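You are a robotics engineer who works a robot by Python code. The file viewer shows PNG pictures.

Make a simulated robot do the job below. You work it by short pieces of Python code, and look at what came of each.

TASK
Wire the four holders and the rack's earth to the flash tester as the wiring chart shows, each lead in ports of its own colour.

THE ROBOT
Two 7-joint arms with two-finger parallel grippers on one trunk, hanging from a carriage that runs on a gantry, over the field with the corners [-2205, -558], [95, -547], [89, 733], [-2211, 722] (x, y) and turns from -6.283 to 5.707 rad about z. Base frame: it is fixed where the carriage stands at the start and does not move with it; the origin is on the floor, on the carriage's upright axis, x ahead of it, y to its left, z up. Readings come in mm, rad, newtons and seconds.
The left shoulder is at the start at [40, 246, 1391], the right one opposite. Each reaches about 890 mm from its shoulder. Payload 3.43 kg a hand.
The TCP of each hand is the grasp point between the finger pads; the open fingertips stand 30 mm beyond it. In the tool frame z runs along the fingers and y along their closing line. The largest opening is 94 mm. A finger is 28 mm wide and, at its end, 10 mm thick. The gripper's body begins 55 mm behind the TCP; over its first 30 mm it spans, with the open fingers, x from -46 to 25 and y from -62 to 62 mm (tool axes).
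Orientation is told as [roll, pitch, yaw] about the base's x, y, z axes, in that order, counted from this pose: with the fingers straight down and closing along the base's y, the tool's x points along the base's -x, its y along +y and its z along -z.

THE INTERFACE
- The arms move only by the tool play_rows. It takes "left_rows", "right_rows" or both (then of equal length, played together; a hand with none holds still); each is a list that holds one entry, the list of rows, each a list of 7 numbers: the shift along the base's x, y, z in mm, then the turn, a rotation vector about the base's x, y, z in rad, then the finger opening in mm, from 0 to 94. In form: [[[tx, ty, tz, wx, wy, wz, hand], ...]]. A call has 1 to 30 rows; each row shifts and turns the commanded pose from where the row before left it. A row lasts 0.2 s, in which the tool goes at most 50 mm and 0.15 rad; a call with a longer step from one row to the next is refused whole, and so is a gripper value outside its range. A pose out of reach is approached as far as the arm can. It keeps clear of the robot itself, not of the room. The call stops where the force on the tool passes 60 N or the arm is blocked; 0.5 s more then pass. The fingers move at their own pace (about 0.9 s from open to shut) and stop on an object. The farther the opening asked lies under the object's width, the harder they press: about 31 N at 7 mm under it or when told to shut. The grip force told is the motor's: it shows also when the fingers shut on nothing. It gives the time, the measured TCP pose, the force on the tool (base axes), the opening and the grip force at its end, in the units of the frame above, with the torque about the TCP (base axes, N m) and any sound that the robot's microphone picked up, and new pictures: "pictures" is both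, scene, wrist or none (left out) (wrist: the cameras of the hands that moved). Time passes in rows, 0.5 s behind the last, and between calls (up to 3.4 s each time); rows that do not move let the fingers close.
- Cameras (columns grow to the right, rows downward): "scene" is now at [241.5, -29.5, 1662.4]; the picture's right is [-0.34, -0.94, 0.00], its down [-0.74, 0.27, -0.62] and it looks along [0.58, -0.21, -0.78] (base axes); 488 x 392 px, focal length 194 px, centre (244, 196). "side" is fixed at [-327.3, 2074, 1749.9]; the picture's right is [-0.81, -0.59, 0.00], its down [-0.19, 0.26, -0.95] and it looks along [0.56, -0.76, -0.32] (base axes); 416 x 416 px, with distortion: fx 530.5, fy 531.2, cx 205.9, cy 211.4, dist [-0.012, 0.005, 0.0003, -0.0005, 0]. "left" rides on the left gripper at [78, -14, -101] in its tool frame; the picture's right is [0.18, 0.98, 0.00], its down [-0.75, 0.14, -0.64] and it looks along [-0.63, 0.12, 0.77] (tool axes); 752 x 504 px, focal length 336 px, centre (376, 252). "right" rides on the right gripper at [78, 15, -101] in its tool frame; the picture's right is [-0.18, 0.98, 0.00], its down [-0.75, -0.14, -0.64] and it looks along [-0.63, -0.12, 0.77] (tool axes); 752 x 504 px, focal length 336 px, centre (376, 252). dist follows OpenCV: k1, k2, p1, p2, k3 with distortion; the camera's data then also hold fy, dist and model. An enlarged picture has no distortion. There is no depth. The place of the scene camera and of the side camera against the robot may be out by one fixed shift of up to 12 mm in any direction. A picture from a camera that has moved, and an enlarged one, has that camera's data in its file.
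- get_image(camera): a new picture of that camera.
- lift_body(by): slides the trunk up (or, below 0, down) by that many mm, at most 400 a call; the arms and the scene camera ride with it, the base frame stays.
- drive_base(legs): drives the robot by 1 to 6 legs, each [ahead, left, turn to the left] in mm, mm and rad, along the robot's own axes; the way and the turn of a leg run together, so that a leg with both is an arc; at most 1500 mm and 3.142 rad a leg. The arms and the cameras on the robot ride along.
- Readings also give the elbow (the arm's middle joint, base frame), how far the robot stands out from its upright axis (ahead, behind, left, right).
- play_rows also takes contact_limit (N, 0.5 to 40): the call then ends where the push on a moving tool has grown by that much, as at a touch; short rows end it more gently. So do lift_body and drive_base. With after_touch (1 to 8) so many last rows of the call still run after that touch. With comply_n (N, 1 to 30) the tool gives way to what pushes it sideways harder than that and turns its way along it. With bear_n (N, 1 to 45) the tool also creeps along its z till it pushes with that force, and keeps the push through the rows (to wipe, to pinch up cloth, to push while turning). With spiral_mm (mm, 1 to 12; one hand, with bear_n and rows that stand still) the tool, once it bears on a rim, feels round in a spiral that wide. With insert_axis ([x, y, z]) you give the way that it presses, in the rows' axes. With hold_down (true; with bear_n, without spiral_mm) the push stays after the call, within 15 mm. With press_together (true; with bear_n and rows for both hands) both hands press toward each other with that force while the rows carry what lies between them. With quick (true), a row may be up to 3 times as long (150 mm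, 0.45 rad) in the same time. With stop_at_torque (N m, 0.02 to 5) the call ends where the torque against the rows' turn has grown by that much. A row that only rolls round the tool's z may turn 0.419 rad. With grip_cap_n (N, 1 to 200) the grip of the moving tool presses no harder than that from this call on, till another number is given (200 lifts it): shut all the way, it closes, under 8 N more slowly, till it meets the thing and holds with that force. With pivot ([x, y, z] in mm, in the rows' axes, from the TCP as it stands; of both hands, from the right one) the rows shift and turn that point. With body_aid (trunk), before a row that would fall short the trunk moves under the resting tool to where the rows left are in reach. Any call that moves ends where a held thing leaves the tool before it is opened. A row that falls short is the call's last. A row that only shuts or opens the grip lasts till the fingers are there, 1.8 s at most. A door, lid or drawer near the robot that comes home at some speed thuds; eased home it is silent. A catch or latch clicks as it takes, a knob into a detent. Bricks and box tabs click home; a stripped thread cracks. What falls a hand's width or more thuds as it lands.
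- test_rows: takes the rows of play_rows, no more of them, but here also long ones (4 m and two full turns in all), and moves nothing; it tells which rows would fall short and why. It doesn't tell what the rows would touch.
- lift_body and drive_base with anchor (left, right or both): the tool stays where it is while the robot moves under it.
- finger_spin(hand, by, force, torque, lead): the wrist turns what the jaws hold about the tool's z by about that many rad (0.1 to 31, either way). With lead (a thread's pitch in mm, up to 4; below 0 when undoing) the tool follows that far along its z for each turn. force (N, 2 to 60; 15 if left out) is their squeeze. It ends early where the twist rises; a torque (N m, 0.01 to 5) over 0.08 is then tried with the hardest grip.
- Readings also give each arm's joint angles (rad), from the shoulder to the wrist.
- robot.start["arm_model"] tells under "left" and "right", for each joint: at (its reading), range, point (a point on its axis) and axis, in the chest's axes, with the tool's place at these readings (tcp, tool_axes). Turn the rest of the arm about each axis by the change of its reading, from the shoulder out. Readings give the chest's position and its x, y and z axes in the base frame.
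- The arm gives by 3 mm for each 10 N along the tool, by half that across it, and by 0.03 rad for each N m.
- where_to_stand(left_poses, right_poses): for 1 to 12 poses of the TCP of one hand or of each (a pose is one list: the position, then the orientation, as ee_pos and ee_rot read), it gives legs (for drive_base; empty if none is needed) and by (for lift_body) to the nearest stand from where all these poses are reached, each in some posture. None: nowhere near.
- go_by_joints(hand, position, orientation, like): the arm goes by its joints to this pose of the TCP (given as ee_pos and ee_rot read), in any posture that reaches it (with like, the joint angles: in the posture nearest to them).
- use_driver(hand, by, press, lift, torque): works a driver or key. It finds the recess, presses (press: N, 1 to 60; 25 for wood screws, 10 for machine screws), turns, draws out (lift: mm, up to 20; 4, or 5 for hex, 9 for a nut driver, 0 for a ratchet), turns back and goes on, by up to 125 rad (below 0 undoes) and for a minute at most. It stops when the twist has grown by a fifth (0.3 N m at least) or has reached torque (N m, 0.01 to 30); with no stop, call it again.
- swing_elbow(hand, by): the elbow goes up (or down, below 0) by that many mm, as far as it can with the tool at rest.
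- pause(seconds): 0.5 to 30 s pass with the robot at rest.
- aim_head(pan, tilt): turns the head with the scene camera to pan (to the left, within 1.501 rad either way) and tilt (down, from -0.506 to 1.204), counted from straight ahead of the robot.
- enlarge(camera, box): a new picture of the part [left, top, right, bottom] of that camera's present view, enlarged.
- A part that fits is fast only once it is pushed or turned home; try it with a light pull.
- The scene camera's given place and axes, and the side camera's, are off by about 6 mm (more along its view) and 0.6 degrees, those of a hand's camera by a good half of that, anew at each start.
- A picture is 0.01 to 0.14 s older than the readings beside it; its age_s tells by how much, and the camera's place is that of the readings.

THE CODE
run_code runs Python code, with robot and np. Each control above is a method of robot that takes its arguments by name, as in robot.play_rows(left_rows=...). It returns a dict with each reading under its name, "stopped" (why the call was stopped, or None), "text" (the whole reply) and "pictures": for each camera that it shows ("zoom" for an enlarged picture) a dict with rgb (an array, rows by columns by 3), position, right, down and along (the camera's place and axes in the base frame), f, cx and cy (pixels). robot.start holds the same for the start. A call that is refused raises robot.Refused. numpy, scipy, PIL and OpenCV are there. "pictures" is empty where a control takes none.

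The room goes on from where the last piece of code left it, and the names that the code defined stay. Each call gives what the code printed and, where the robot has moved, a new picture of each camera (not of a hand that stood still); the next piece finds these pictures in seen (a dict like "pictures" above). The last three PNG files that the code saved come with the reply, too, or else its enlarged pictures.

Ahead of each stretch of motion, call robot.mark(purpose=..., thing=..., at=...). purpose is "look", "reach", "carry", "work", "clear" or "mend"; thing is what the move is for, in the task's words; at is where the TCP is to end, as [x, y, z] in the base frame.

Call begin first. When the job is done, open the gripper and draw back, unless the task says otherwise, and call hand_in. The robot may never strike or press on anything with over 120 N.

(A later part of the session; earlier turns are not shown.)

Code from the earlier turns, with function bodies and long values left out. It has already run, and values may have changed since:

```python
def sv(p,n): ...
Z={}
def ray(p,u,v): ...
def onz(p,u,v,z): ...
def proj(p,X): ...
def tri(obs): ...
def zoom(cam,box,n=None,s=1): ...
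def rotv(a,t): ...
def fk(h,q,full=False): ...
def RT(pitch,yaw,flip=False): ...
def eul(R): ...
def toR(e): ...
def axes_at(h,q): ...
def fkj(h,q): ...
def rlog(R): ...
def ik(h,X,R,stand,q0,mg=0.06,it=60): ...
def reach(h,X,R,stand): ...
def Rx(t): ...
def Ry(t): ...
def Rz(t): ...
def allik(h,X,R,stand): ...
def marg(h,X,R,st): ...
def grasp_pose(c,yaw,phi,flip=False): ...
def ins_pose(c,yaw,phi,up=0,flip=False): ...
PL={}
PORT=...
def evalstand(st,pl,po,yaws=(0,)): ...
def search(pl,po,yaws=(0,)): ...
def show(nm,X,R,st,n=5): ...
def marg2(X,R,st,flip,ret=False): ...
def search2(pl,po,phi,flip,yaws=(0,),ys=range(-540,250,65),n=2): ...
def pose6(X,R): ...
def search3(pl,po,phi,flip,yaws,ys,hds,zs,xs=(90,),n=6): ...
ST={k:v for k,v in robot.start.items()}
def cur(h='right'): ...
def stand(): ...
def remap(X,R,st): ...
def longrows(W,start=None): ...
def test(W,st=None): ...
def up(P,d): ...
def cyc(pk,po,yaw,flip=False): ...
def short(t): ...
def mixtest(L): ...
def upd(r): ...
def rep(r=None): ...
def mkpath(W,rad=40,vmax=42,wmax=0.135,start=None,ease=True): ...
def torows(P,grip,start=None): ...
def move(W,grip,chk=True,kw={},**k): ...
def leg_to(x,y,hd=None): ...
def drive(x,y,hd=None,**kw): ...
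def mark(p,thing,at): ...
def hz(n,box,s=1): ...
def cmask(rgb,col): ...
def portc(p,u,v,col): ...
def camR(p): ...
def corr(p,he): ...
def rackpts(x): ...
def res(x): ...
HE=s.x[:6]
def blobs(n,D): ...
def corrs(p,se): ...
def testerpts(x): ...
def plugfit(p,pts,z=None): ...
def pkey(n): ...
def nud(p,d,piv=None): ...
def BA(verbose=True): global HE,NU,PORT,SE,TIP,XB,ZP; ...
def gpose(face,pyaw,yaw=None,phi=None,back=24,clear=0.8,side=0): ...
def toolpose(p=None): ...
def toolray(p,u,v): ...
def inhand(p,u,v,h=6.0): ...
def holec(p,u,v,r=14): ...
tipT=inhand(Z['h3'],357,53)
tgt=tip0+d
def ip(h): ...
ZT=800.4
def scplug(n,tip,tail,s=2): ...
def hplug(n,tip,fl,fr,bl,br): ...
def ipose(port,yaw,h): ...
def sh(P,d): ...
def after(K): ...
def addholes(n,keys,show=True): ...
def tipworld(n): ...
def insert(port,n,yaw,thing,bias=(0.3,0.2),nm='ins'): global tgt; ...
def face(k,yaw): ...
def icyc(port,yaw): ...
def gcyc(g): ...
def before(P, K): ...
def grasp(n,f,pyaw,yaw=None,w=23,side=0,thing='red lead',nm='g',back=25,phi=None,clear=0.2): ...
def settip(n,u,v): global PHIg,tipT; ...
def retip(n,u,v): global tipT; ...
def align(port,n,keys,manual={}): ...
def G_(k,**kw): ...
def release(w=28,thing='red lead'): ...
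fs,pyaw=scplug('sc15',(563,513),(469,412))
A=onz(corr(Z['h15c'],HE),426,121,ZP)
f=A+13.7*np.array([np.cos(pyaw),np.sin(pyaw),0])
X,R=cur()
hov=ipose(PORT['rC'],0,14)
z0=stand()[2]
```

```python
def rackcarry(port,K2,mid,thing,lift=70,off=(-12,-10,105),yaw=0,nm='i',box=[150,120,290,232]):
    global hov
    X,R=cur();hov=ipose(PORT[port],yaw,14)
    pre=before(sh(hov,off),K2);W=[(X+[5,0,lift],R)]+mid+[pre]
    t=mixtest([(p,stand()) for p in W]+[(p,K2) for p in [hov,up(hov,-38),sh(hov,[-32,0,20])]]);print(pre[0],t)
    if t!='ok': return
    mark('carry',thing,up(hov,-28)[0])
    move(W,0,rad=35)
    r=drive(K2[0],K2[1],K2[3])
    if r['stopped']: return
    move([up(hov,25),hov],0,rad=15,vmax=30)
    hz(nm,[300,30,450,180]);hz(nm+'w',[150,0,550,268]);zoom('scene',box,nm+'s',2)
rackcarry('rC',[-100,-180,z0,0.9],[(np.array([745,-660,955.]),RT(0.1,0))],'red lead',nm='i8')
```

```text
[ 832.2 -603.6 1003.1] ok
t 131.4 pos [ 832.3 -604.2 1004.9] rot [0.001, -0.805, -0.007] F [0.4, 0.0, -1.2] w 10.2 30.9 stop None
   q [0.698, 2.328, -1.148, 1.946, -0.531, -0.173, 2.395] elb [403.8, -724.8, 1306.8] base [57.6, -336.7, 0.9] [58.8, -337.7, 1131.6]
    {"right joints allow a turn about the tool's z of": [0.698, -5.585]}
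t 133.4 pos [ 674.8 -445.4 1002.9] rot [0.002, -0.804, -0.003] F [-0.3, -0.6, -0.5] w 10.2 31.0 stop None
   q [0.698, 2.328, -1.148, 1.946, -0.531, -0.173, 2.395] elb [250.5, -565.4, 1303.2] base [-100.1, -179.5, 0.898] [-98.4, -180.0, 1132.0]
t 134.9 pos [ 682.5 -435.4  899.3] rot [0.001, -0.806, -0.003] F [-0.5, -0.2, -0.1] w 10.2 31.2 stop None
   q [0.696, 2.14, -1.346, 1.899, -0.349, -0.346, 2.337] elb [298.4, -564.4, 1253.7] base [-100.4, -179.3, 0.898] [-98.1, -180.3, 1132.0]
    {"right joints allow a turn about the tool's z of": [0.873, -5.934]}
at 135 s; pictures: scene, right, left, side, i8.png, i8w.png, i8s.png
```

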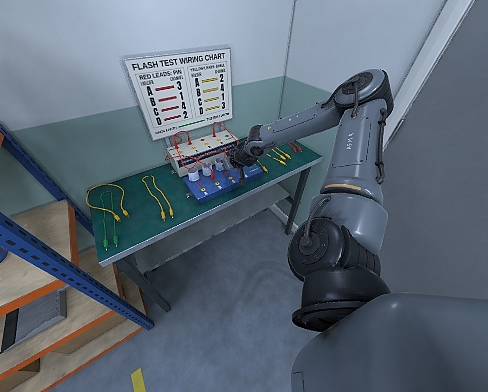

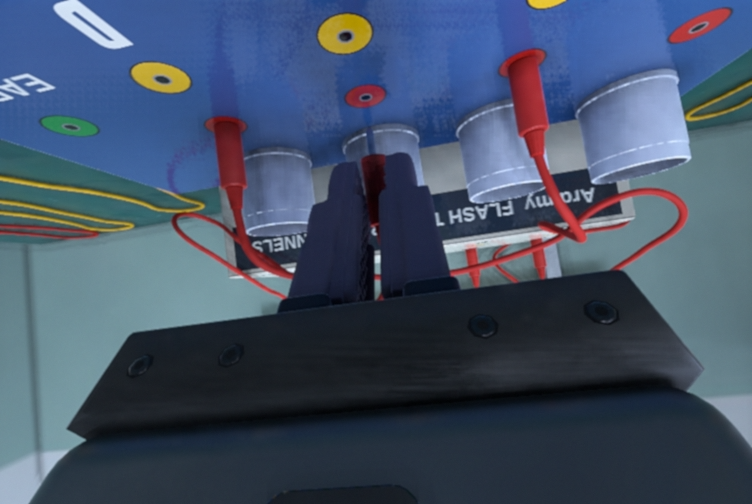

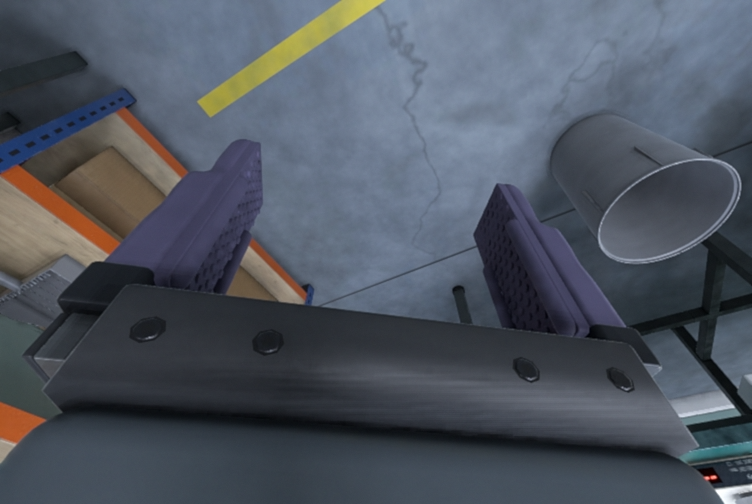

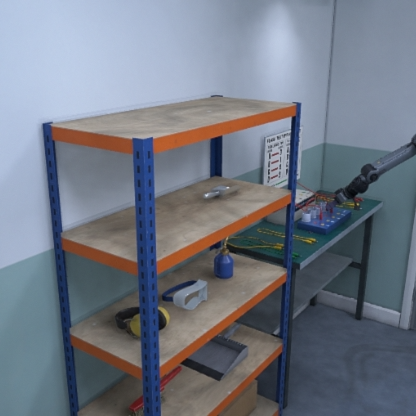

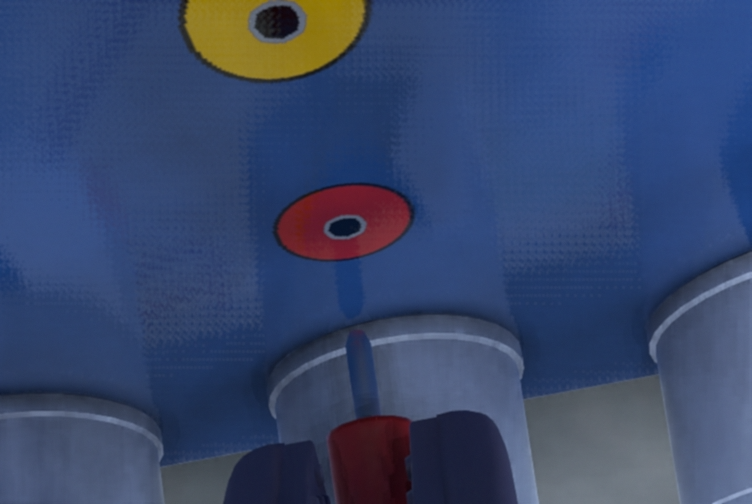

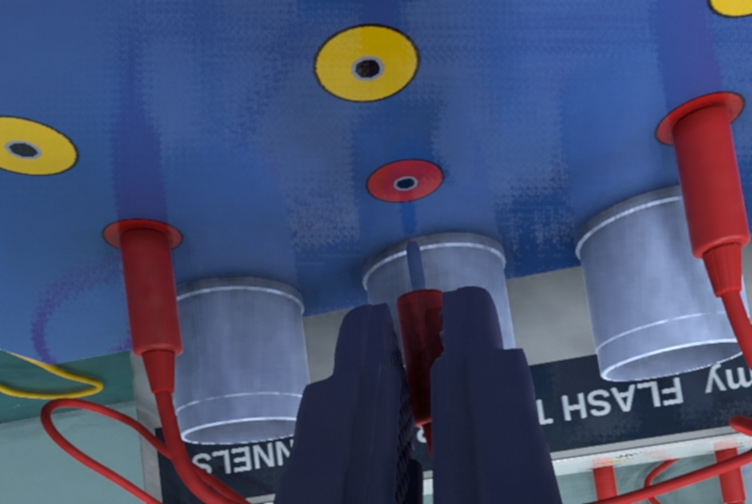

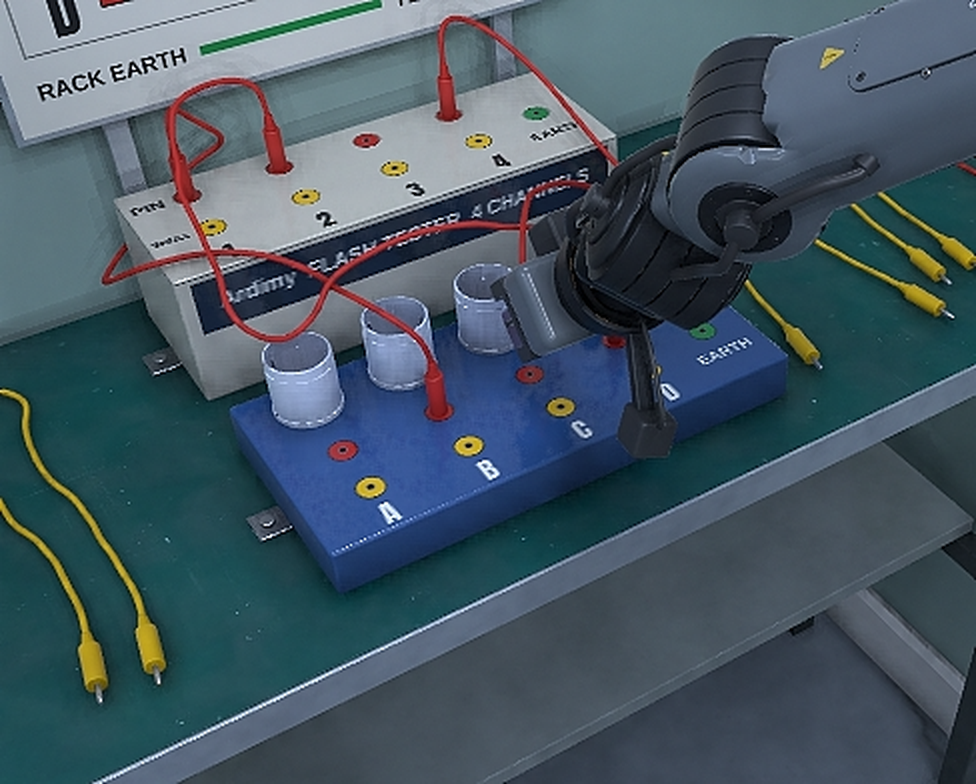

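```python
retip('i8',357,330)
d=align('rC','i8w',['rC','yC'])
if np.linalg.norm(d[:2])<3: r=insert('rC','i8w',0,'red lead',bias=(0,0))
X,R=cur();ret=(X-45*R[:,2]+[0,0,25],RT(-0.8,0));s0=stand()
g=gpose(PL['R4a'][0],PL['R4a'][1],-0.15,back=25)
def wallgap(P):
    X,R=P;pts=[[a,b,c] for a in(-25,25) for b in(-62,62) for c in(-55,-85)]+[[a,b,c] for a in(-46,25) for b in(-50,50) for c in(-85,-130)]+[[78+a,15+b,-101+c] for a in (-5,35) for b in (-20,20) for c in (-35,5)]
    y=min((X+R@np.array(p,float))[1] for p in pts);return y,(X-190*R[:,2])[1]-55
print(wallgap(g),wallgap(gpose(PL['R4a'][0],PL['R4a'][1],-0.05,back=25)))
for K in ([90,-470,z0,0.9],[90,-520,z0,0.9],[90,-430,z0,0.9],[90,-480,z0,1.0]):
    print(K,mixtest([(ret,s0)]+[(p,K) for p in gcyc(g)+icyc('r3',0)]),marg2(*g,K,False,True)[2])
```

```text
tip shift [0.08, 0.02, 0.07]
i8w rC [405. 182.] off mm [ 1.5 -1.2]
i8w yC [366.9  66.8] off mm [ 1.4 -1.4]
nu [ 0.4 -1.3  0.4 -0.5 -0.6 -0.8] res [-0.1 -0.   0.   0. ] d [  1.2   0.1 -15.4]
t 139.1 pos [ 684.2 -435.5  871.1] rot [0.001, -0.812, -0.001] F [-0.7, 0.3, -0.9] w 10.2 30.8 stop stopped in row 19 (right hand): the force on the tool changed by as much as was asked; the commanded pose now lies on the row's line, as far along as the tool got
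   q [0.689, 2.086, -1.408, 1.871, -0.274, -0.384, 2.314] elb [312.5, -561.0, 1244.3] base [-100.4, -179.3, 0.898] [-98.1, -180.3, 1131.8]
    {"right joints allow a turn about the tool's z of": [0.873, -6.109], 'heard': 'snap', 'stopped in row 19 (right hand)': "the force on the tool changed by as much as was asked; the commanded pose now lies on the row's line, as far along as the tool got"}
tip-port [  0.8  -0.1 -12.7] heard snap
(np.float64(-963.6128652001466), np.float64(-965.5215256654959)) (np.float64(-955.4992316643455), np.float64(-951.3233524484098))
[90, -470, 1133.6, 0.9] ok [ 615.6 -732.5 1166.6]
[90, -520, 1133.6, 0.9] ok [ 623.6 -753.7 1191.9]
[90, -430, 1133.6, 0.9] ok [ 601.9 -722.5 1134.3]
[90, -480, 1133.6, 1.0] ok [ 627.  -719.2 1167.5]
at 139 s; pictures: scene, right, side, ins.png
```

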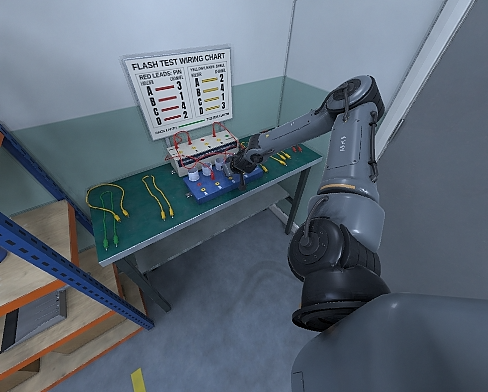

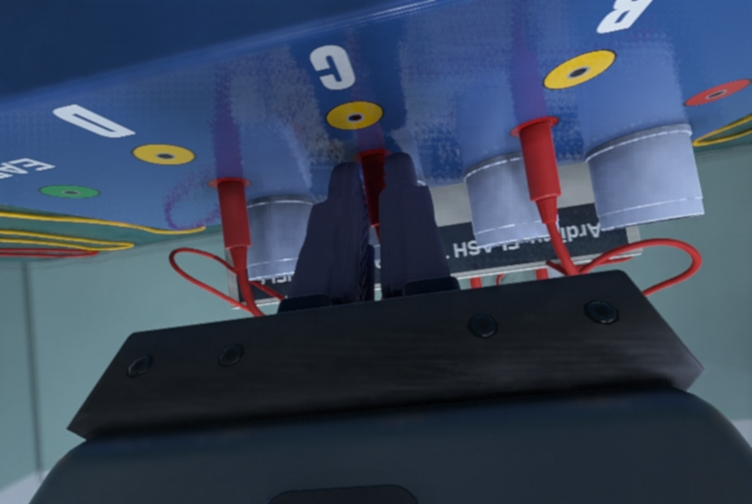

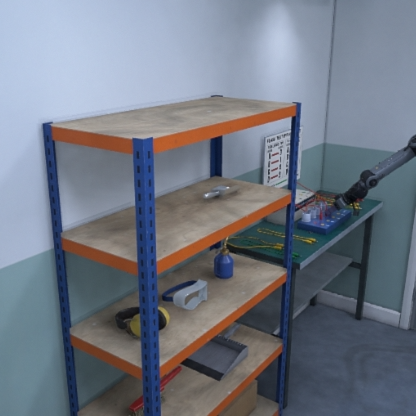

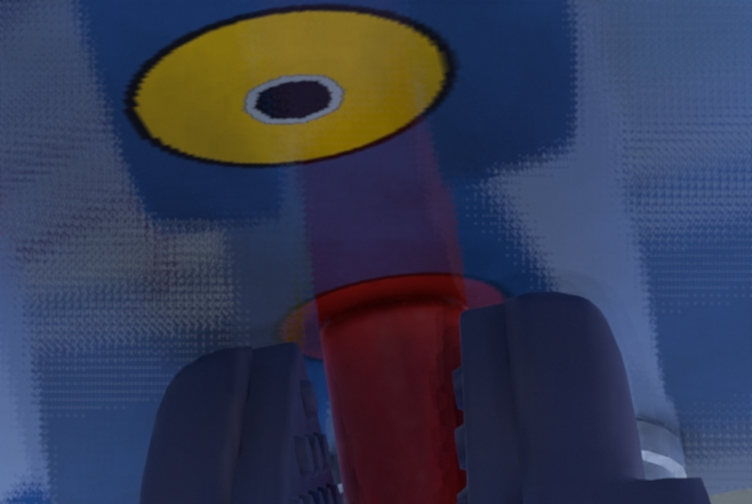

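```python
K=[88,-485,z0,0.9];g=gpose(PL['R4a'][0],PL['R4a'][1],-0.06,back=25);hv=sh(g,[0,8,55]);pre=before(hv,K)
release();X,R=cur();ret=(X-45*R[:,2]+[0,0,25],R)
mid=(np.array([600,-490,955.]),RT(-0.1,0))
t=mixtest([(p,stand()) for p in (ret,mid,pre)]+[(g,K)]);print(t,pre[0])
if t=='ok':
    mark('reach','red lead',g[0])
    r=move([ret,mid,pre],32,rad=35)
    r=drive(K[0],K[1],K[3])
    hz('h17',[270,100,490,270]);zoom('side',[310,150,400,235],'x3',2)
```

```text
ok [ 544.7 -578.4  885.7]
t 143.2 pos [ 544.7 -580.6  885.8] rot [0.007, 0.779, -0.055] F [-0.1, -0.8, -0.3] w 32.5 0.0 stop None
   q [-1.031, 2.058, -0.82, 0.941, -0.735, 1.655, 1.993] elb [443.8, -392.3, 1184.1] base [-100.4, -179.3, 0.898] [-97.9, -180.3, 1132.6]
    {"right joints allow a turn about the tool's z of": [1.222, -6.109]}
t 145.8 pos [ 736.9 -883.6  886.1] rot [0.002, 0.776, -0.055] F [-0.1, 0.1, 0.7] w 32.5 0.2 stop None
   q [-1.026, 2.059, -0.822, 0.944, -0.74, 1.649, 1.991] elb [635.2, -695.0, 1184.9] base [90.9, -486.5, 0.902] [94.5, -486.3, 1133.9]
at 146 s; pictures: scene, right, left, side, h17.png, x3.png
```

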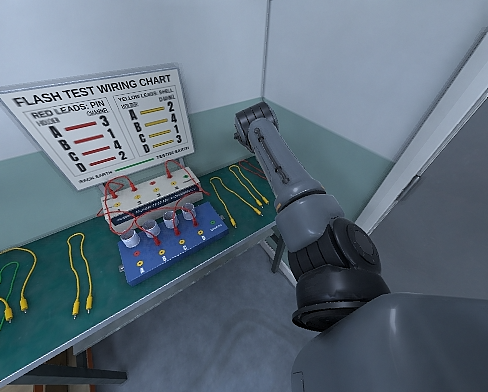

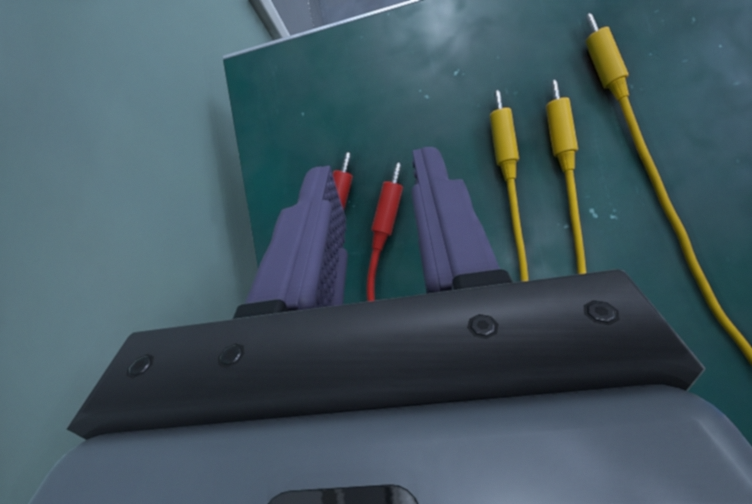

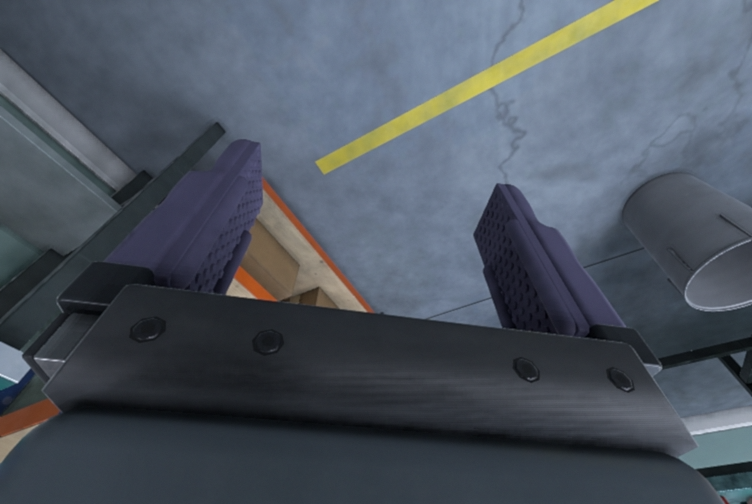

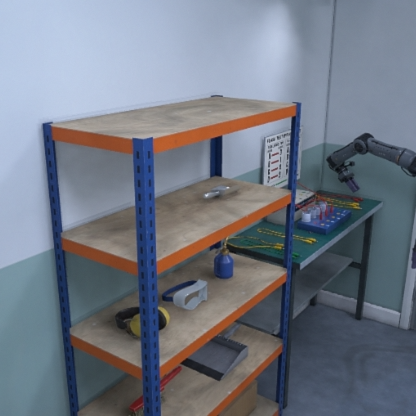

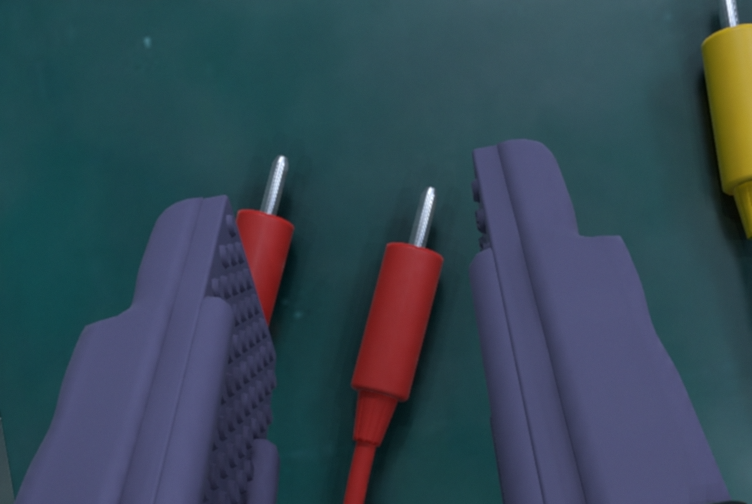

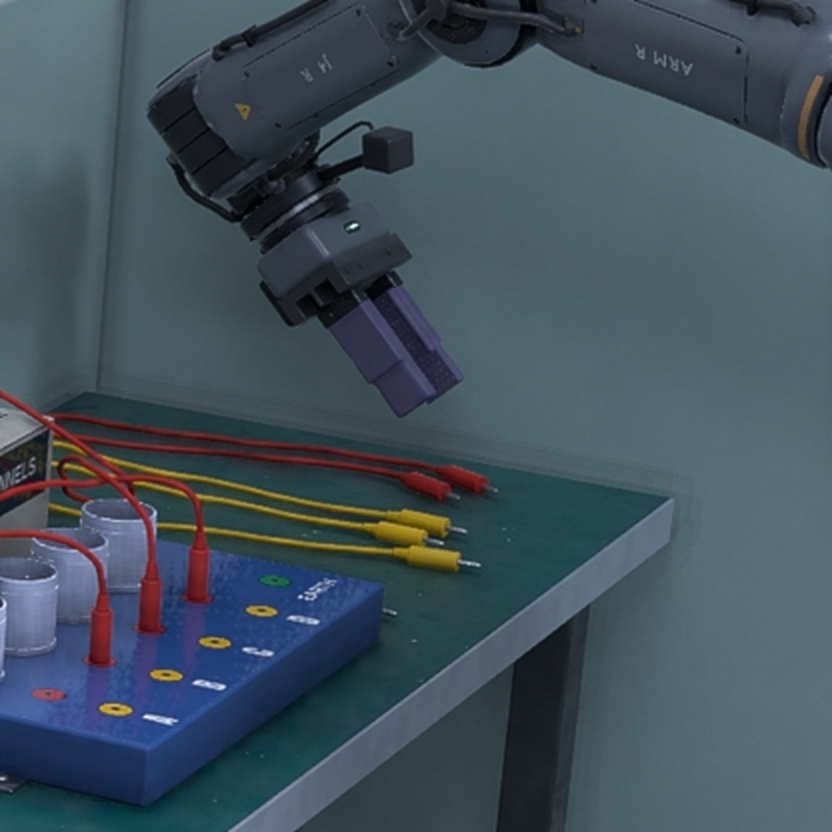

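```python
q=corr(seen['right'],HE);print('edge',onz(q,223,58,ZT),onz(q,255,270,ZT))
o1,d1=ray(corrs(seen['scene'],SE),263,80);o2,d2=ray(Z['x3'],112/2,200/2);t=np.linalg.solve(np.c_[d1[:2],-d2[:2]],(o2-o1)[:2]);print('wall corner',o1+t[0]*d1)
f,pyaw=hplug('h17',(431,186),(386,245),(444,257),(351,386),(409,400))
g=gpose(f,pyaw,-0.09,back=24,side=0.5);print(wallgap(g),test([g]))
if min(wallgap(g))>-963: grasp('h17',f,pyaw,-0.09,w=28,nm='h18',clear=0.3,back=24,side=0.5)
```

```text
edge [ 585.  -972.6  800.4] [ 732.2 -974.8  800.4]
wall corner [ 1029.4 -1026.   1156.5]
pin 13.8 body 29.8 dia 12.2 yaw -0.441 [ 699.6 -876.7  806.5]
(np.float64(-956.0703423927356), np.float64(-954.2606055902578)) every row is in reach
t 148.7 pos [ 732.5 -886.5  832.1] rot [0.0, 0.768, -0.092] F [0.0, 0.4, 0.6] w 28.1 0.1 stop None
   q [-1.065, 1.974, -0.723, 0.935, -0.506, 1.567, 2.274] elb [629.4, -717.8, 1166.0] base [91.1, -486.8, 0.902] [94.9, -486.0, 1131.0]
    {"right joints allow a turn about the tool's z of": [0.873, -6.109]}
corner [ 721.8 -885.5  800.8]
t 149.2 pos [ 732.6 -886.5  832.1] rot [0.0, 0.768, -0.092] F [1.3, -0.1, 0.6] w 10.2 30.7 stop None
   q [-1.065, 1.974, -0.723, 0.935, -0.506, 1.567, 2.274] elb [629.4, -717.8, 1166.0] base [91.1, -486.7, 0.902] [95.0, -486.0, 1131.0]
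    {'left_mean force': [-0.08, -0.14, -0.07], 'right_mean force': [-0.07, 0.27, 0.3], "right joints allow a turn about the tool's z of": [0.873, -6.109]}
corner [ 721.8 -886.2  800.5]
at 149 s; pictures: scene, right, side, h18.png
```

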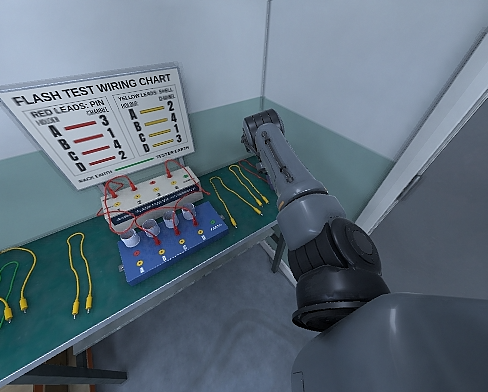

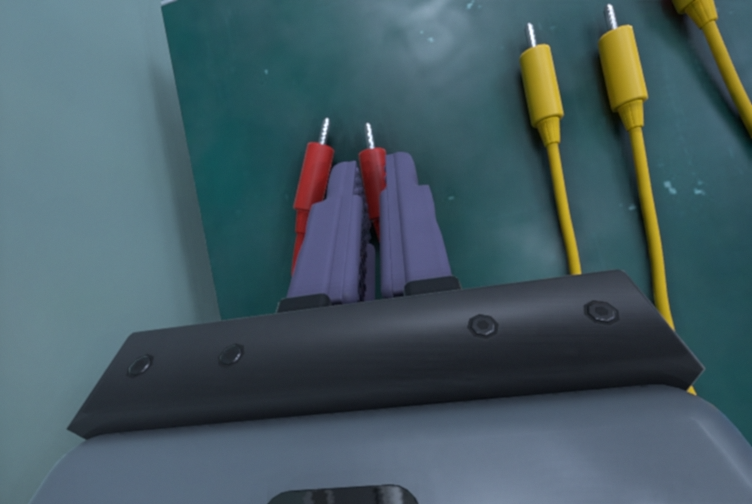

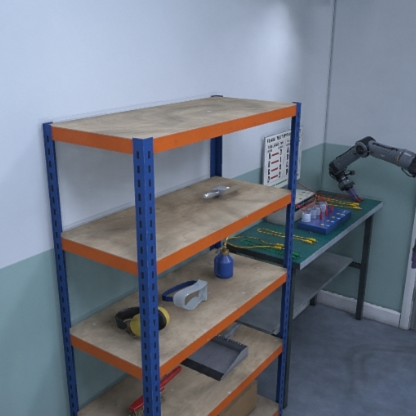

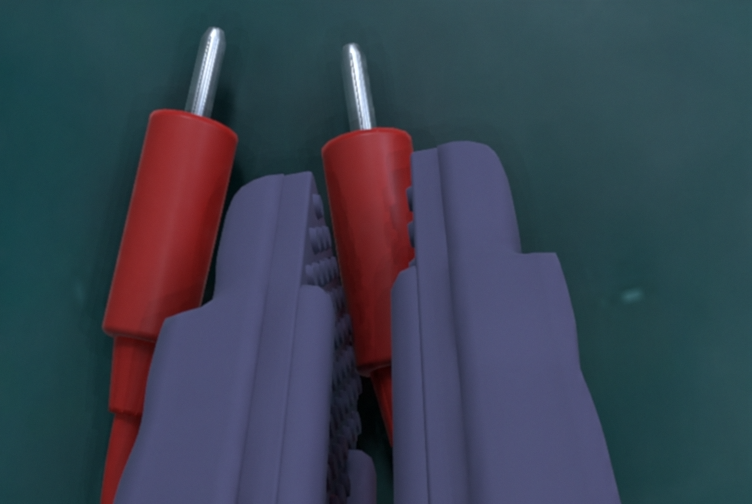

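```python
settip('h18',351,43)
X,R=cur();hov=ipose(PORT['r3'],0,14)
W=[(X+[0,12,65],R),(np.array([790,-730,1000.]),RT(0.1,0.05)),(np.array([865,-560,1065.]),RT(-0.65,0.0)),sh(hov,[-8,8,85]),up(hov,25),hov]
t=test(W+[up(hov,-36)]);print(t)
if 'every' in t:
    mark('carry','red lead',up(hov,-28)[0])
    r=move(W,0,rad=35,vmax=36)
    hz('i9',[300,30,450,180]);hz('i9w',[150,0,550,268]);zoom('scene',[130,130,290,255],'sc16',2)
```

```text
tipT [19.8 -0.4 54.3] h 6.0 phi 0.768
every row is in reach
t 153.7 pos [ 910.5 -435.4  966.3] rot [0.004, -0.804, 0.0] F [0.5, -0.1, 0.4] w 10.1 31.7 stop None
   q [-0.62, 2.126, 0.309, 1.686, -0.969, -0.391, 2.934] elb [615.7, -680.1, 1268.8] base [91.1, -486.8, 0.902] [93.3, -485.8, 1132.1]
    {"right joints allow a turn about the tool's z of": [0.175, -6.109]}
at 154 s; pictures: scene, right, side, i9.png, i9w.png, sc16.png
```

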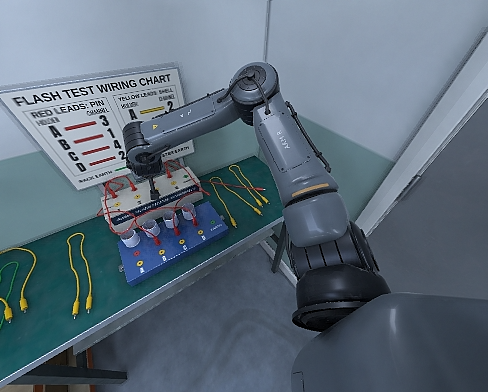

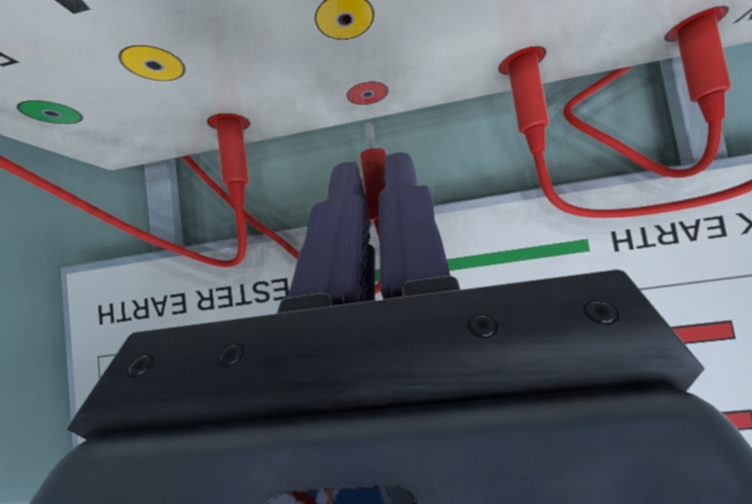

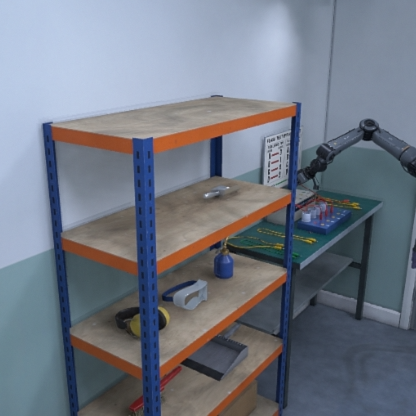

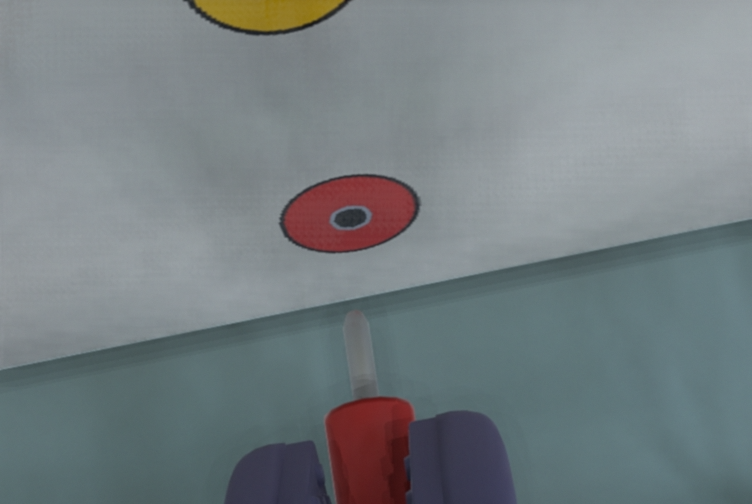

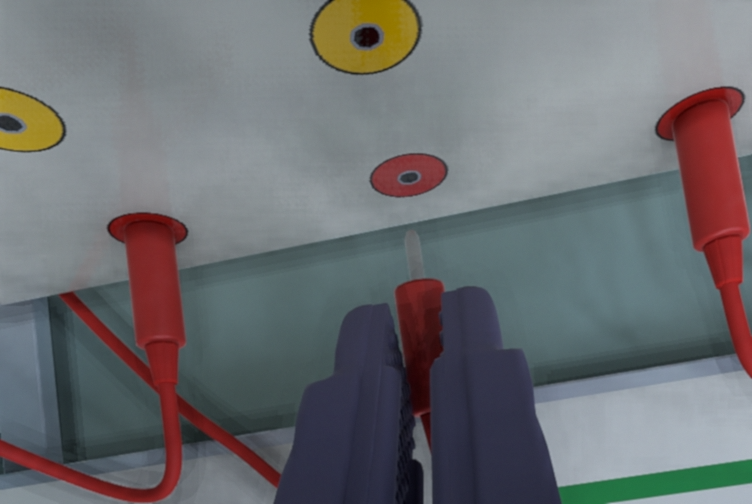

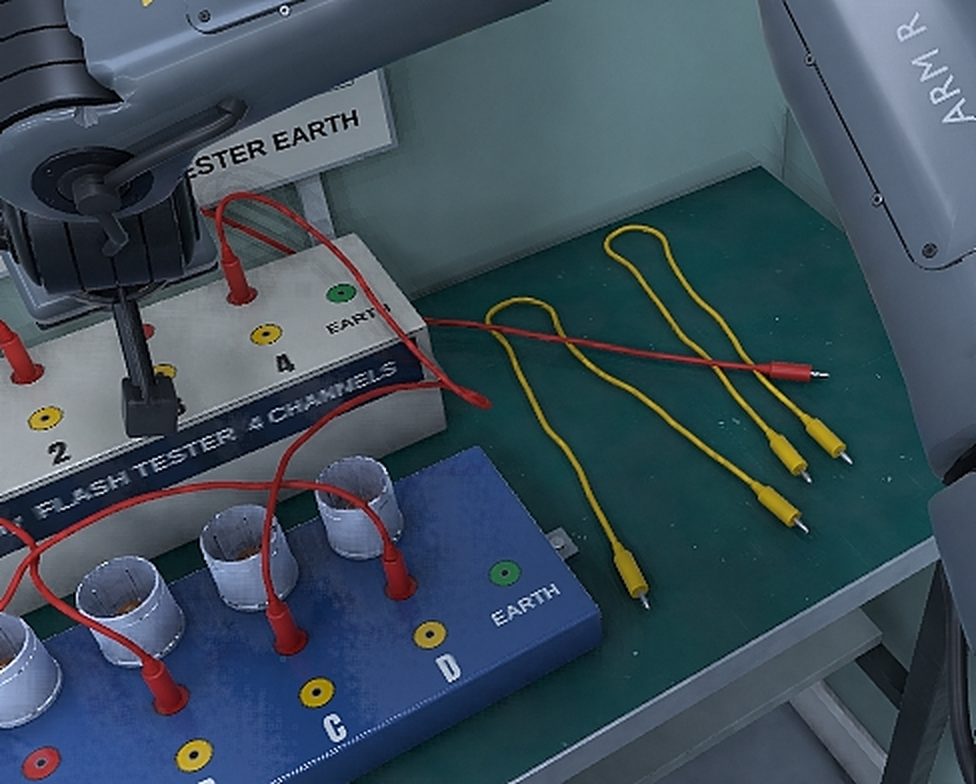

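```python
retip('i9',355,311)
d=align('r3','i9w',['r3','y3'])
if np.linalg.norm(d[:2])<3: r=insert('r3','i9w',0,'red lead',bias=(0,0));zoom('scene',[205,150,285,215],'sc17',2);zoom('side',[310,185,370,235],'x3',2)
```

```text
tip shift [0.0, 0.54, 0.0]
i9w r3 [408.8 176.7] off mm [0.2 0.3]
i9w y3 [365.9  38. ] off mm [0.1 1. ]
nu [-0.7  0.1 -0.1  0.1 -0.2 -0.5] res [-0.1  0.2  0.1 -0.2] d [  2.6   1.  -14.5]
t 157.7 pos [ 915.1 -433.5  941.3] rot [-0.011, -0.813, 0.0] F [0.2, -1.3, 2.8] w 10.2 30.8 stop stopped in row 17 (right hand): the force on the tool changed by as much as was asked; the commanded pose now lies on the row's line, as far along as the tool got
   q [-0.703, 2.143, 0.321, 1.663, -0.934, -0.421, 2.96] elb [623.3, -666.2, 1260.0] base [91.1, -486.7, 0.903] [93.7, -485.8, 1131.9]
    {"right joints allow a turn about the tool's z of": [0.175, -6.283], 'stopped in row 17 (right hand)': "the force on the tool changed by as much as was asked; the commanded pose now lies on the row's line, as far along as the tool got"}
tip-port [  2.4   0.1 -10.3] heard None
at 158 s; pictures: scene, right, side, ins.png, sc17.png, x3.png
```

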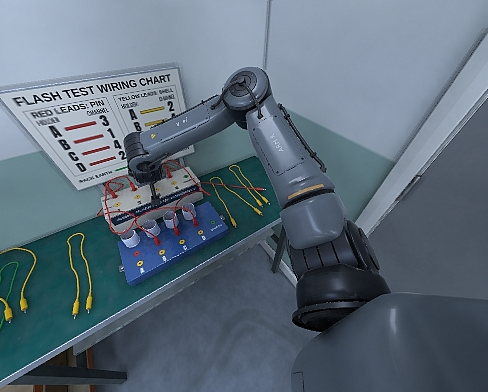

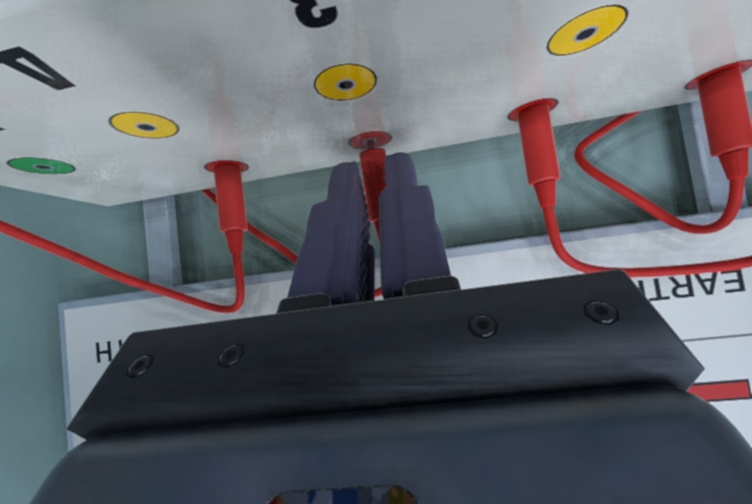

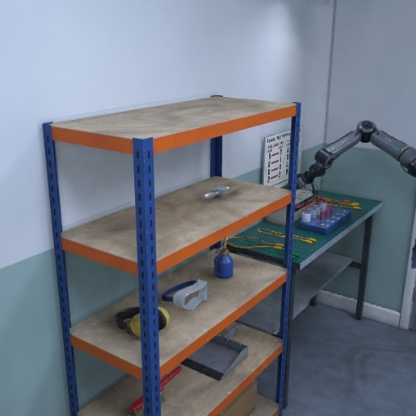

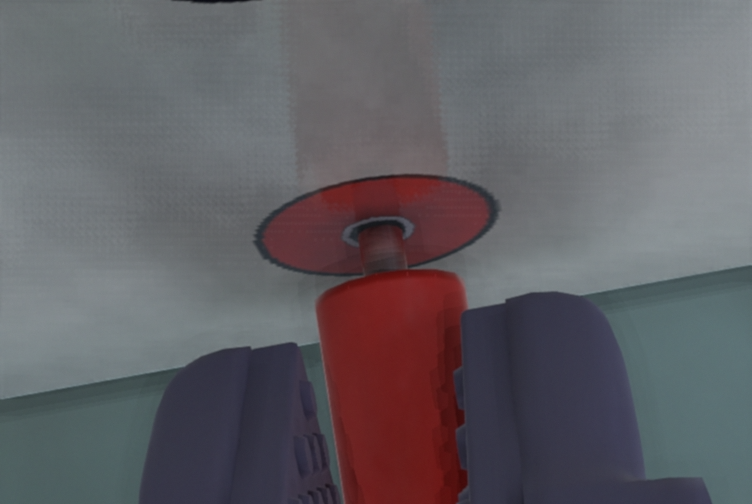

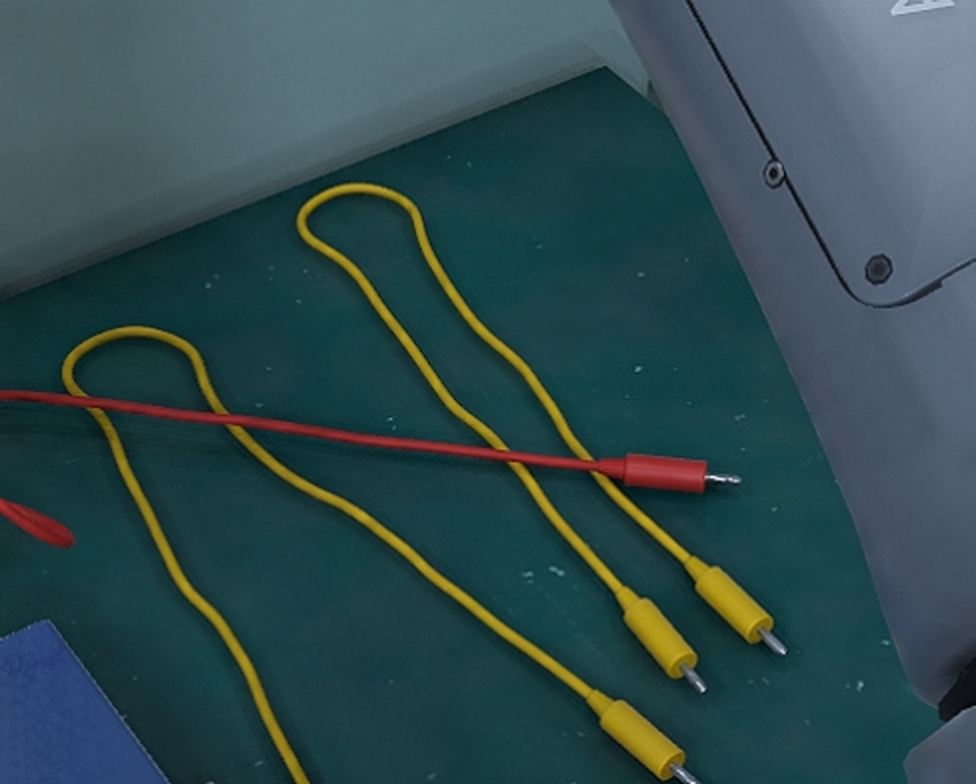

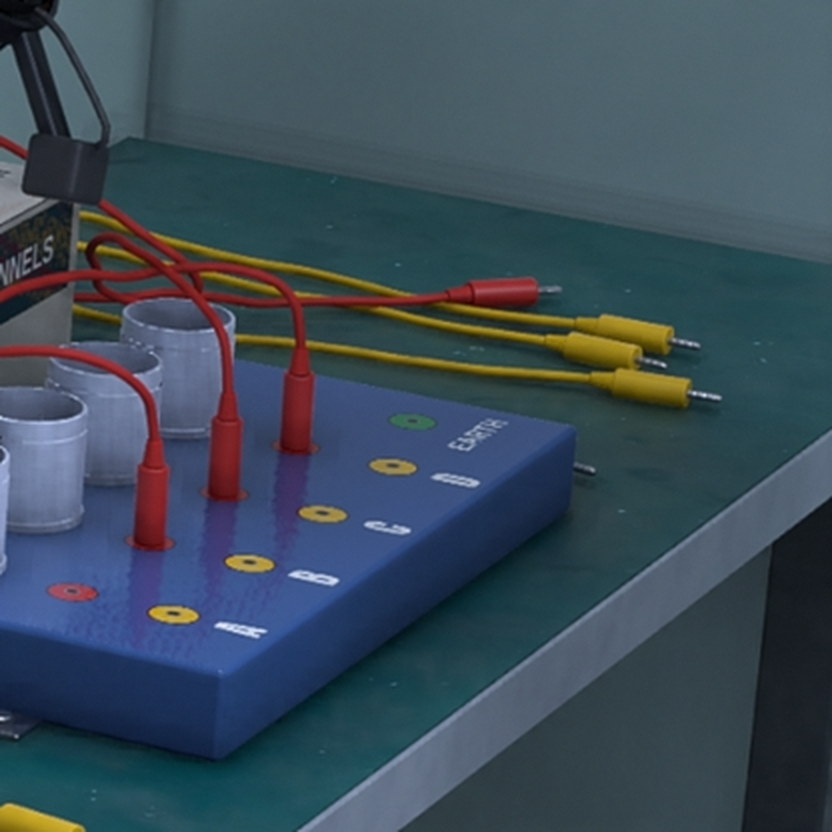

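```python
def pushon(thing,lim=26,n=10):
    X,R=cur();mark('work',thing,X+[0,0,-4])
    r=upd(robot.play_rows(right_rows=[[[0,0,-1.5,0,0,0,0]]*n],contact_limit=lim));rep(r)
    X,R=cur();print('tip-port',X+R@tipT-tgt,'heard',r.get('heard'));hz('ins',[310,100,430,190]);return r
r=pushon('red lead')
```

```text
t 159.9 pos [ 914.2 -434.2  936.9] rot [-0.013, -0.827, 0.003] F [-7.0, -4.7, 22.8] w 10.1 30.9 stop None
   q [-0.719, 2.142, 0.323, 1.672, -0.923, -0.447, 2.969] elb [621.0, -665.3, 1256.9] base [91.1, -486.8, 0.902] [94.5, -487.4, 1131.7]
    {"right joints allow a turn about the tool's z of": [0.175, -6.283], 'heard': 'snap'}
tip-port [  2.3  -0.7 -14.3] heard snap
at 160 s; pictures: scene, right, side, ins.png
```

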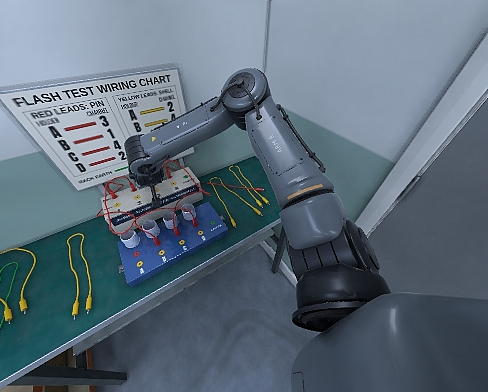

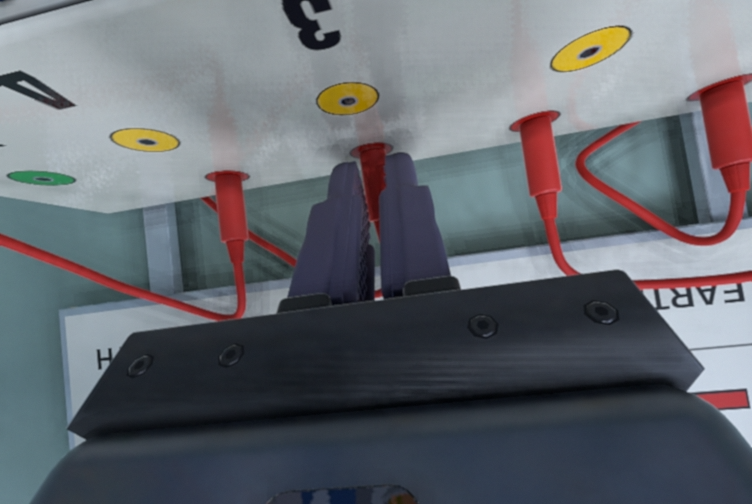

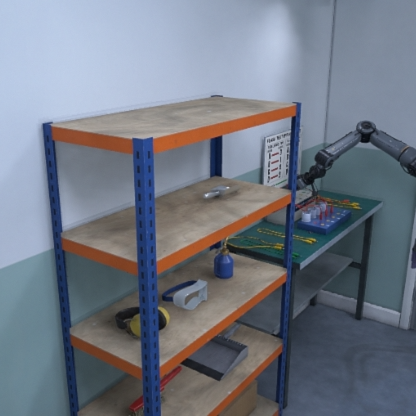

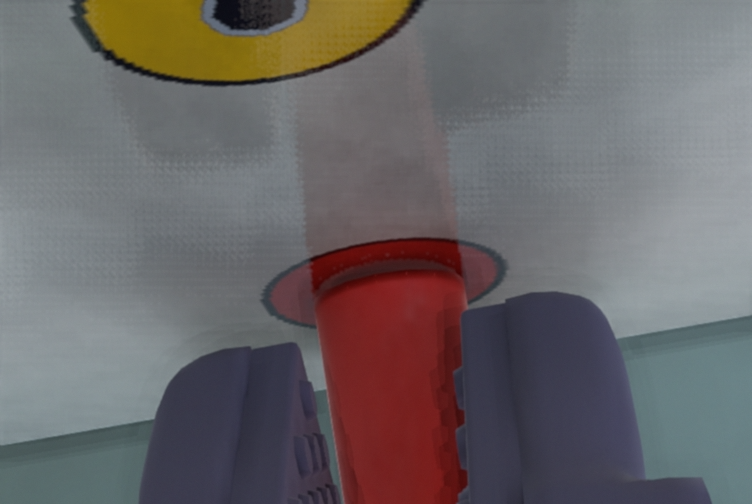

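```python
f,pyaw=scplug('sc17',(740,480),(624,470));print(f,pyaw)
g=gpose(f,pyaw,back=25);print(wallgap(g))
release();X,R=cur();print(X,ST['right_contact_force'])
W=[(X-50*R[:,2]+[0,0,35],R),(np.array([815,-600,1040.]),RT(-0.1,0.45)),up(g,110),up(g,35)]
t=test(W+[g]);print(t)
if 'every' in t:
    mark('reach','red lead',g[0])
    r=move(W,26,rad=30)
    hz('h19',[270,100,490,270]);zoom('scene',[90,140,230,255],'sc18',2)
```

```text
[ 744.4 -839.2  806.5] 0.8654484218150795
(np.float64(-836.8055943954324), np.float64(-766.516757931453))
[ 914.5 -433.2  932.2] [-0.2, 0.4, 0.9]
every row is in reach
t 165.0 pos [ 767.4 -812.9  866.7] rot [0.009, 0.774, 0.874] F [0.5, 0.6, 0.1] w 26.1 0.0 stop None
   q [-0.93, 2.251, -0.475, 1.272, -1.14, 0.859, 1.365] elb [637.0, -637.2, 1232.8] base [91.1, -486.8, 0.902] [93.2, -486.4, 1132.4]
    {"right joints allow a turn about the tool's z of": [1.745, -5.061]}
at 165 s; pictures: scene, right, side, h19.png, sc18.png
```

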